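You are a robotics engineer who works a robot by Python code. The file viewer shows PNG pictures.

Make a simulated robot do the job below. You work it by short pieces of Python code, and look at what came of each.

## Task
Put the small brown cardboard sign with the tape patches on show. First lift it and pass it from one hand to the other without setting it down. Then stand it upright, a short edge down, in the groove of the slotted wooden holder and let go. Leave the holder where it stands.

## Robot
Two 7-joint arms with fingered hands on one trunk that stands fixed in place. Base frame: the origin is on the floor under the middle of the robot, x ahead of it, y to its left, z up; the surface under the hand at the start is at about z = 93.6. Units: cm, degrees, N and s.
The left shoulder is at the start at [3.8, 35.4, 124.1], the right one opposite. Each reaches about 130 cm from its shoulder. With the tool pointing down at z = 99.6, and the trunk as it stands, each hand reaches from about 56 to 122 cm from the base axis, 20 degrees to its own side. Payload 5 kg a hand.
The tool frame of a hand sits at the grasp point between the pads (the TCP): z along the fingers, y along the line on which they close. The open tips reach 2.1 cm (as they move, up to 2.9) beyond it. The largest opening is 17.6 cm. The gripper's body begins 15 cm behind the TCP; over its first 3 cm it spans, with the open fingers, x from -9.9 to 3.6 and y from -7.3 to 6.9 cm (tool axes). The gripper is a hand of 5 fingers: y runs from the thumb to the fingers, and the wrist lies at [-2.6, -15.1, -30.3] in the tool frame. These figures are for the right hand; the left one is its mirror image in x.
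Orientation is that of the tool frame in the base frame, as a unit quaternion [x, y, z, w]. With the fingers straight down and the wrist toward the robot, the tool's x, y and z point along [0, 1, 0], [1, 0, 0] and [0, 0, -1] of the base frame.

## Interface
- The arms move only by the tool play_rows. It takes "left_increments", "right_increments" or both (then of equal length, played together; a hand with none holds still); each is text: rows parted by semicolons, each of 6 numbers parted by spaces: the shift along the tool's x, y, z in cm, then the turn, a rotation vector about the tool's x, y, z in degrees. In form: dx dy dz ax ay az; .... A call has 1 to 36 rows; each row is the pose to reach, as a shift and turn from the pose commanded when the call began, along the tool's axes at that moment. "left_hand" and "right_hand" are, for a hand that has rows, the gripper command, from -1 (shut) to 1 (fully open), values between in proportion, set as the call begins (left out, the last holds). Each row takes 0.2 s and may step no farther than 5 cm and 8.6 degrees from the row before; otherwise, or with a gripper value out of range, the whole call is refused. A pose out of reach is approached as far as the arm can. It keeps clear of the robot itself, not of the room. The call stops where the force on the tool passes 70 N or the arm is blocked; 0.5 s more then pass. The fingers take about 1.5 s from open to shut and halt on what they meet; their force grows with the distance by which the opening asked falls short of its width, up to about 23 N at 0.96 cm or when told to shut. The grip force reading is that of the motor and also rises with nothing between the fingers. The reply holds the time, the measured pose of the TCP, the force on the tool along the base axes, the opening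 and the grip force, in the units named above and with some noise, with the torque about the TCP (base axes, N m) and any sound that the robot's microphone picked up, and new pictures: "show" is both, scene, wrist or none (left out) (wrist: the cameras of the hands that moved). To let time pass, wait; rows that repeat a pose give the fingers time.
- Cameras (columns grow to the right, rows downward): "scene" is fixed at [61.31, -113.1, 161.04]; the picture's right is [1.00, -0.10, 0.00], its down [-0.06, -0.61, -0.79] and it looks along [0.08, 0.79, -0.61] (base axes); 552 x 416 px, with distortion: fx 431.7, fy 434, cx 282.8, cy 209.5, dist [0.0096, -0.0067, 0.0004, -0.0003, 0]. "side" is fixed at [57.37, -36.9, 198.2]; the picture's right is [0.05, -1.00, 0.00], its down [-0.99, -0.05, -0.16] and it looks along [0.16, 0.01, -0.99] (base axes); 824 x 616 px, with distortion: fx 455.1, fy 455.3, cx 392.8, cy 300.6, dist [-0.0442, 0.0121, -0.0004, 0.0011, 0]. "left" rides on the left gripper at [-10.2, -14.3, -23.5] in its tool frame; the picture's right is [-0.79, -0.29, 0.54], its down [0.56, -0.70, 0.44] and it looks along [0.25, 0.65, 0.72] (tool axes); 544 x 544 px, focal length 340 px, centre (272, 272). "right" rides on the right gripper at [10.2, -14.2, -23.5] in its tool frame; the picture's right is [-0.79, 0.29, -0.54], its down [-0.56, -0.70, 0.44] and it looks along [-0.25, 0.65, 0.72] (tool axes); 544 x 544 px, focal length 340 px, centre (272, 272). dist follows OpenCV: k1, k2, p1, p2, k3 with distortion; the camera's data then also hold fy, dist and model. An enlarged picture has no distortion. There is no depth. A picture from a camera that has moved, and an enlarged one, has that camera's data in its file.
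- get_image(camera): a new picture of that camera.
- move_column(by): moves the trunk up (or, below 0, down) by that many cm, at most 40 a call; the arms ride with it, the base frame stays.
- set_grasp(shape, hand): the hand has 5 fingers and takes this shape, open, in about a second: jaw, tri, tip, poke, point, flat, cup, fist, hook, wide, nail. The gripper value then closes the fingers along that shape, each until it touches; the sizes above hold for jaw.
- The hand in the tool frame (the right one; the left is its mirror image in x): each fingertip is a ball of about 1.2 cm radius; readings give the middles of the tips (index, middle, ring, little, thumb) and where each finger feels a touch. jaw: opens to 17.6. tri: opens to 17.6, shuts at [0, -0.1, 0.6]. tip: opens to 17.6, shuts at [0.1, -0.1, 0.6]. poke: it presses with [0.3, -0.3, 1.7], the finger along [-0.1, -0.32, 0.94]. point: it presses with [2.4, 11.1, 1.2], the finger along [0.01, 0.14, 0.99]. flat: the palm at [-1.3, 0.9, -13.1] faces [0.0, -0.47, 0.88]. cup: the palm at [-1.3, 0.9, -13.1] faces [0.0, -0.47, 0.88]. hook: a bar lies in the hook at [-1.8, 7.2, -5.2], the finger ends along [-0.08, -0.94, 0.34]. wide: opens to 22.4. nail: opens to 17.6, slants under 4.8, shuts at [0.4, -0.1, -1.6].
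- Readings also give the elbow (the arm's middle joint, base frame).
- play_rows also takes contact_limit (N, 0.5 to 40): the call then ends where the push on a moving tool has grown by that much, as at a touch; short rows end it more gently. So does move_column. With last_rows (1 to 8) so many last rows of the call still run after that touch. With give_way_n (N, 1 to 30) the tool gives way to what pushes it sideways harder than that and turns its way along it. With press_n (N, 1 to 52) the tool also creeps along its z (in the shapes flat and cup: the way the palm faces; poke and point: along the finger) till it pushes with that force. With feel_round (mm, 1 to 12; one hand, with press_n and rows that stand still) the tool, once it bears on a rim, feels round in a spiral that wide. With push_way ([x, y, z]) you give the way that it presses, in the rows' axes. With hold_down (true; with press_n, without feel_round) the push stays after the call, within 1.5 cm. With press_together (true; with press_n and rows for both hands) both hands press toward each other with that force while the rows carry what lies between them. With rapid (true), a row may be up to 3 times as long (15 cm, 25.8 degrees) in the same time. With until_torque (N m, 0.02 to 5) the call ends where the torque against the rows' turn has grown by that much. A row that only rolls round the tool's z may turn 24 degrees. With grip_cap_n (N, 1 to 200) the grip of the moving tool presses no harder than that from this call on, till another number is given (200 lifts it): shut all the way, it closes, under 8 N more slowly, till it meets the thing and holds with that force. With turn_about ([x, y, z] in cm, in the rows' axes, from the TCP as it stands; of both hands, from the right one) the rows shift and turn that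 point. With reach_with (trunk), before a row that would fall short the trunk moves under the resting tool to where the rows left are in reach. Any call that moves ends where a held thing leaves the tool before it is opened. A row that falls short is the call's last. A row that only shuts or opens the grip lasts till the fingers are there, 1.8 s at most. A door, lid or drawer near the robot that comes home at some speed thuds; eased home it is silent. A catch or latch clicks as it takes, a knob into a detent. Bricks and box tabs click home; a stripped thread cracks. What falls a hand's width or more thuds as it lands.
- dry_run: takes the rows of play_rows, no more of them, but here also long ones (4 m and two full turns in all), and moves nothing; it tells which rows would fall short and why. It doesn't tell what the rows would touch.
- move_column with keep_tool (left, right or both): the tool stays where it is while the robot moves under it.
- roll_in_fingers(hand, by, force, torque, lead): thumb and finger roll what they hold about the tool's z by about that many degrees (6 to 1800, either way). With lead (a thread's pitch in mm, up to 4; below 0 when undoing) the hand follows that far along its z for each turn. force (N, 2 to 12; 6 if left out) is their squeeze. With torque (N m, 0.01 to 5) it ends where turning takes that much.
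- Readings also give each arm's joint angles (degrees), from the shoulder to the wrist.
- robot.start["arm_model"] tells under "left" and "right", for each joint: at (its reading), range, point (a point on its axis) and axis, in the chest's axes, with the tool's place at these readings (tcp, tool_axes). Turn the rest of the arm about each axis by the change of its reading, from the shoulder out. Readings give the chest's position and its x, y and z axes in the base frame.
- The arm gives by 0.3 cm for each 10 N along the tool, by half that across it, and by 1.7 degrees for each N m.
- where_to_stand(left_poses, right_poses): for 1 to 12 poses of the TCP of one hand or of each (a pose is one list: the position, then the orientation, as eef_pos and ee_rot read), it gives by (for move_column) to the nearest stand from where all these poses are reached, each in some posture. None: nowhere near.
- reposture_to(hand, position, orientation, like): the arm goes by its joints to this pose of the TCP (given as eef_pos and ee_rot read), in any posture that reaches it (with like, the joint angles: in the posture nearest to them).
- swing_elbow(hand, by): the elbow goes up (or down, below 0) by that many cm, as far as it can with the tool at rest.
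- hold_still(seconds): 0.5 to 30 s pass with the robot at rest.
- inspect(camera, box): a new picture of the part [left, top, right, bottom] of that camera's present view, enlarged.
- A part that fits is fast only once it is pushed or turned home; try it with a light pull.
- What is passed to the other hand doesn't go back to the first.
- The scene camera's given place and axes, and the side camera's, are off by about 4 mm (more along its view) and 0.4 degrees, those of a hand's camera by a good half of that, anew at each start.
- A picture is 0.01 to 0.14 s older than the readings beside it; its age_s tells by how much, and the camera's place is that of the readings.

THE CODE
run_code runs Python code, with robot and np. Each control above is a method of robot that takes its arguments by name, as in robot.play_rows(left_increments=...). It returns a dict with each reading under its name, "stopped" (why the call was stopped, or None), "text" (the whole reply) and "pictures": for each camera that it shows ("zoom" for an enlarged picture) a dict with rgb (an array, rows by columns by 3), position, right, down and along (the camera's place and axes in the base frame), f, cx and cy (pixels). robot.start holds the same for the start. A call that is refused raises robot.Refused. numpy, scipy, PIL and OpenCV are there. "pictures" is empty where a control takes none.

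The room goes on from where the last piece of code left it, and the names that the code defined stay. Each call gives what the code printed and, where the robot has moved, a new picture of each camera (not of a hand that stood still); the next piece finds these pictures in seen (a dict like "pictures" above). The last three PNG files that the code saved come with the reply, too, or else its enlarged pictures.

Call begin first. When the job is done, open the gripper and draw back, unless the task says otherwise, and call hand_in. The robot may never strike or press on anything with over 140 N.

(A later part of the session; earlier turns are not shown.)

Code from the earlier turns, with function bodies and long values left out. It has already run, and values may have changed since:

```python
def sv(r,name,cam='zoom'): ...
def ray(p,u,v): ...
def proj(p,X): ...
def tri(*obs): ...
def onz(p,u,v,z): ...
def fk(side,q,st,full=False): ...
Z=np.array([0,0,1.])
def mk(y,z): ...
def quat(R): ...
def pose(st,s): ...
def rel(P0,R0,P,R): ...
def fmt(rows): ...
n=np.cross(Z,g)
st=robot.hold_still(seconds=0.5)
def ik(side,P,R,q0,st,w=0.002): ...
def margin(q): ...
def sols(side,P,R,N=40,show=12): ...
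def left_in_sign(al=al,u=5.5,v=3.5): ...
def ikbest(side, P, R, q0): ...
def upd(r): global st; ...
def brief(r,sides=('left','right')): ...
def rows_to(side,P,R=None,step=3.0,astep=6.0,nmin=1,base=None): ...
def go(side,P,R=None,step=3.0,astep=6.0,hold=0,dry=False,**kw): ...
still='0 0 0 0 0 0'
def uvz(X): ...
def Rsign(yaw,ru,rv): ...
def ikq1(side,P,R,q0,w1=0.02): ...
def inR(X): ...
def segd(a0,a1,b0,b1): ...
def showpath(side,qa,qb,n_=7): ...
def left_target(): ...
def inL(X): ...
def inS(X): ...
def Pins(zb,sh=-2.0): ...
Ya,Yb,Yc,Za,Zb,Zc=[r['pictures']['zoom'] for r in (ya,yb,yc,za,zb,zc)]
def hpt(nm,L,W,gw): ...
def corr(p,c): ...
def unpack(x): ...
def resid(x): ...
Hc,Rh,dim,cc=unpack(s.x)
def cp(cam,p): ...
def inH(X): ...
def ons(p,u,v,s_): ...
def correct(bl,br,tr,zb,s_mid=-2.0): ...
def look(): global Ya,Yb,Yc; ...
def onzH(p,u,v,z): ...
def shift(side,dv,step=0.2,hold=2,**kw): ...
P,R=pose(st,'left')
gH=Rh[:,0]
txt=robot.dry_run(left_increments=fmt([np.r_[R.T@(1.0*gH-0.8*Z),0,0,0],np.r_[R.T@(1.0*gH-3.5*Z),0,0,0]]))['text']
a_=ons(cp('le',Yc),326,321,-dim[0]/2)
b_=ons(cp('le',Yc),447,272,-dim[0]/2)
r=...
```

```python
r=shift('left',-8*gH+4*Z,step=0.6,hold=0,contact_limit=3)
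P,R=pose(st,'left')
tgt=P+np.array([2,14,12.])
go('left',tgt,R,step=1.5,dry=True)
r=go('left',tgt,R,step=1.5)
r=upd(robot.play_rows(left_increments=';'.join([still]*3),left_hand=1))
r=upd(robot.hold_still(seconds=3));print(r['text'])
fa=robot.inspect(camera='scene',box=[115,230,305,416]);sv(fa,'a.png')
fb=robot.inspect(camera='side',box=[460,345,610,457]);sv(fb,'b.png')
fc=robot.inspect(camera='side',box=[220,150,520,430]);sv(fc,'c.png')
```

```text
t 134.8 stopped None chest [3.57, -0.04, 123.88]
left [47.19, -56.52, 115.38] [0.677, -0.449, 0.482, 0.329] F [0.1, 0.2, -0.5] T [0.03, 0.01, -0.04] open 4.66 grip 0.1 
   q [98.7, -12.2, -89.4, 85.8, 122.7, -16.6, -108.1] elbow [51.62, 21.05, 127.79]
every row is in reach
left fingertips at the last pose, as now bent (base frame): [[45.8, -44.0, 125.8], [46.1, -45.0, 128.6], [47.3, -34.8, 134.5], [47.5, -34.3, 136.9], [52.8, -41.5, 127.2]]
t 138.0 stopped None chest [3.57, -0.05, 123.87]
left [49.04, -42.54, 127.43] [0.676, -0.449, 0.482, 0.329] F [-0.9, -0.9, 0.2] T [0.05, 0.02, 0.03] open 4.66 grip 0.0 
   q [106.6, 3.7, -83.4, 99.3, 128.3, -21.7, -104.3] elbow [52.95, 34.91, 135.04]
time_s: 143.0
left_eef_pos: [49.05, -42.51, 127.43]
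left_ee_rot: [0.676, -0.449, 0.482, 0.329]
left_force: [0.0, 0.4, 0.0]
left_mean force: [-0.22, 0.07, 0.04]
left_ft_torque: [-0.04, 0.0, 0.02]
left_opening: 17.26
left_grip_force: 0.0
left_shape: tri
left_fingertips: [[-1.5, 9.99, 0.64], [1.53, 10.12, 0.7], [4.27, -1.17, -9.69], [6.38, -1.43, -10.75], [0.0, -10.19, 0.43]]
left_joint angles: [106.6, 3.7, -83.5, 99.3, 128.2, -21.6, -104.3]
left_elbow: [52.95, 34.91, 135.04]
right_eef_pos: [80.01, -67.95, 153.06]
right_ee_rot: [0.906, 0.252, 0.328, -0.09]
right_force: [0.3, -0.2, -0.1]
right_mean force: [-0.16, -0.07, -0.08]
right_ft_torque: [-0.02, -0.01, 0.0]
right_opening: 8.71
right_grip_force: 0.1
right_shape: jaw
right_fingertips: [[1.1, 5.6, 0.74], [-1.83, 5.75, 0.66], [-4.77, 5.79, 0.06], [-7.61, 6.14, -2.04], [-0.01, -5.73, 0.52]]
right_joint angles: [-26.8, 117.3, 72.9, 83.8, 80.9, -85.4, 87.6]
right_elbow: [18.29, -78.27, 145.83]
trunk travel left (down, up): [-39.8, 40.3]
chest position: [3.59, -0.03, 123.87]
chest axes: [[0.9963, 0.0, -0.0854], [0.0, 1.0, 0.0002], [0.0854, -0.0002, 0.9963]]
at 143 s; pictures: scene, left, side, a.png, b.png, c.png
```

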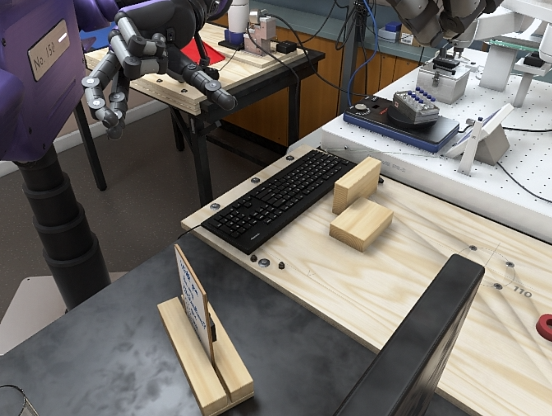

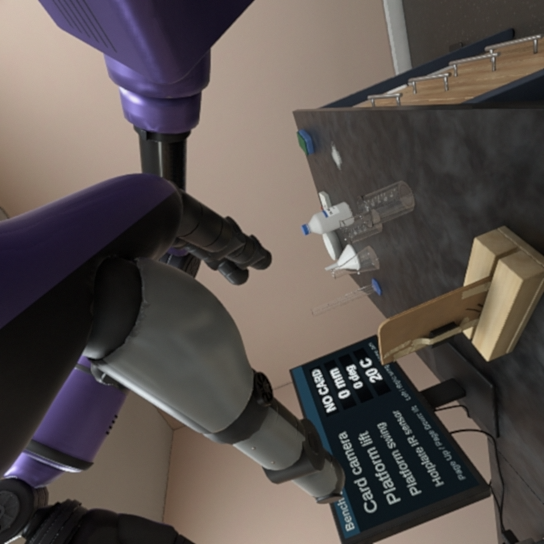

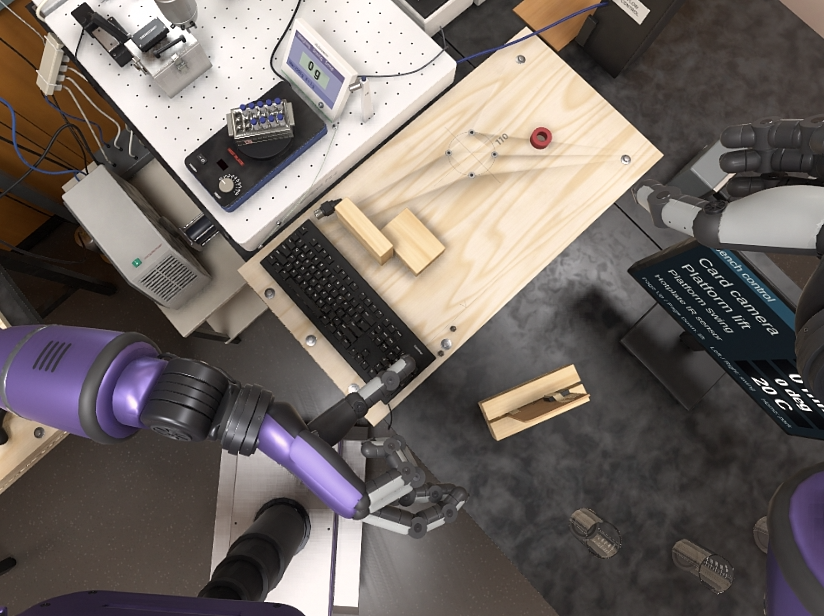

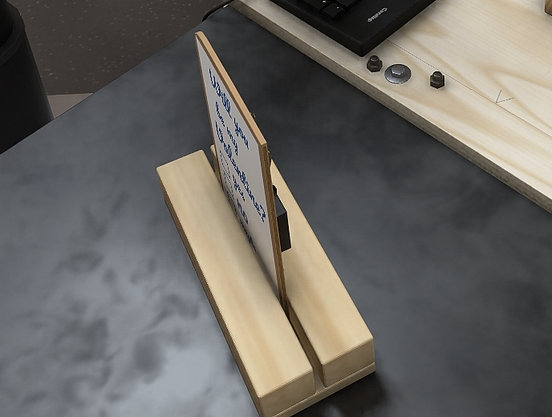

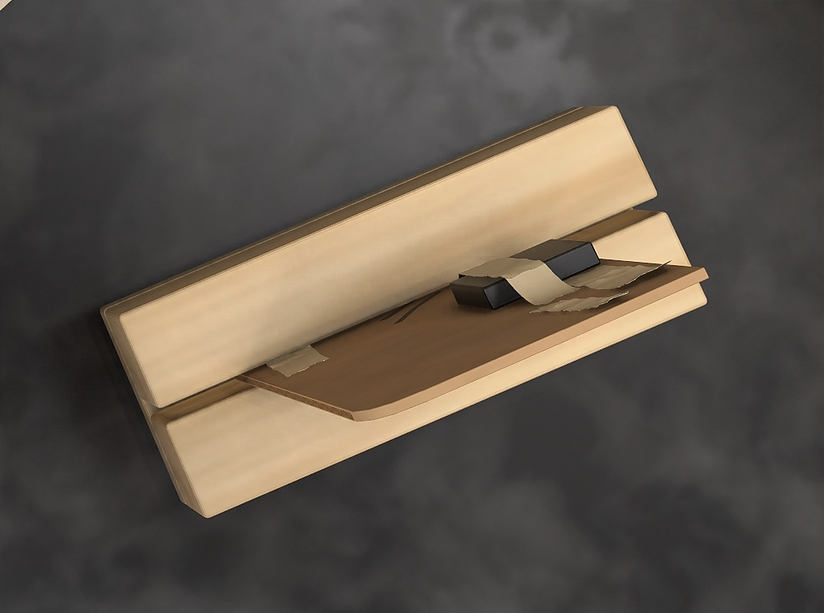

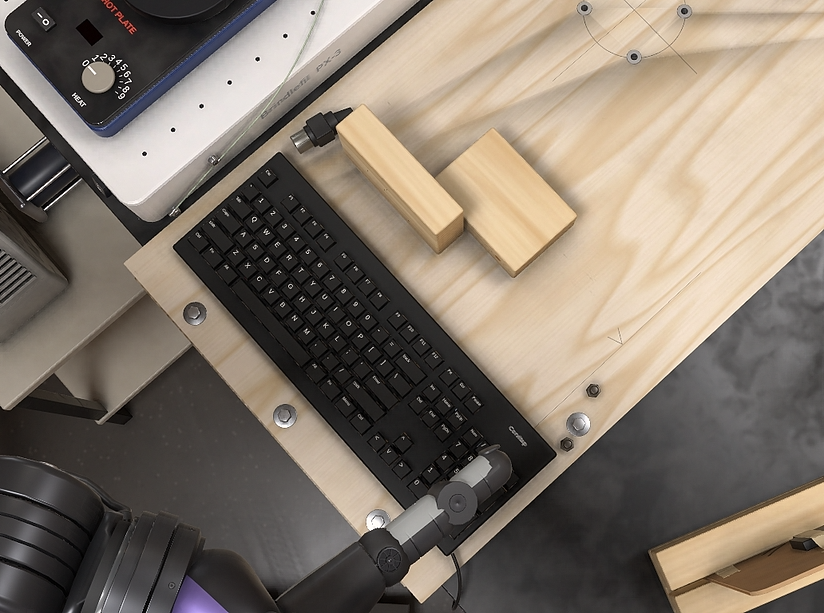

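```python
Fa,Fb=fa['pictures']['zoom'],fb['pictures']['zoom']
X,e=tri((cp('sc',Fa),260,147),(cp('si',Fb),709,279));h=inH(X);print('top corner',h,e,'lean deg',np.degrees(np.arctan2(h[1]+0.19,19.5)))
r=upd(robot.play_rows(right_increments=';'.join([still]*3),right_hand=1));brief(r)
```

```text
top corner [ 5.25  0.06 16.39] [0.01 0.01] lean deg 0.7398001516044236
t 144.6 stopped None chest [3.59, -0.03, 123.87]
left [49.05, -42.51, 127.43] [0.676, -0.449, 0.482, 0.329] F [0.03, -0.03, -0.08] T [0.0, 0.01, 0.03] open 17.26 grip 0.0 
   q [106.6, 3.7, -83.5, 99.3, 128.2, -21.6, -104.3] elbow [52.95, 34.91, 135.04]
right [80.01, -67.94, 153.06] [0.906, 0.252, 0.328, -0.09] F [0.12, -0.04, -0.1] T [-0.04, -0.02, 0.02] open 16.92 grip 0.1 
   q [-26.8, 117.3, 72.9, 83.8, 80.9, -85.4, 87.6] elbow [18.29, -78.27, 145.83]
at 145 s; pictures: scene, right, side
```

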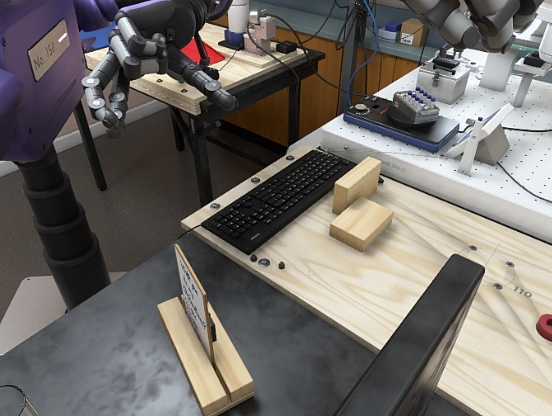

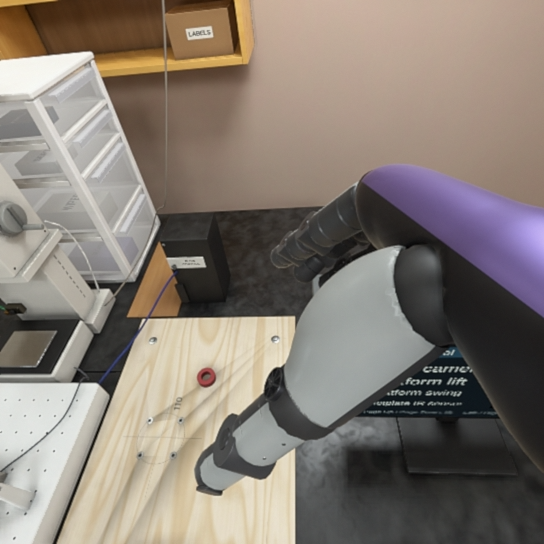

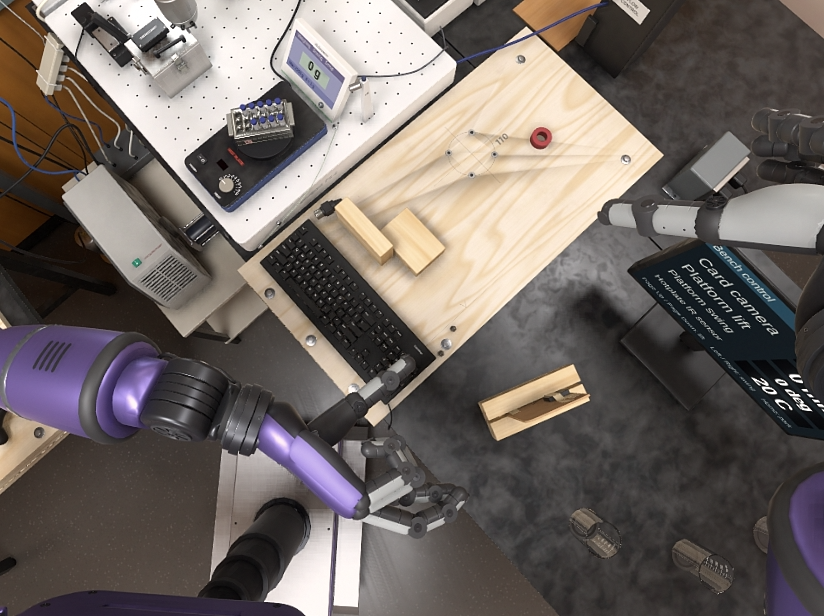

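Request:
hand_in()

```text
Handed in.
```

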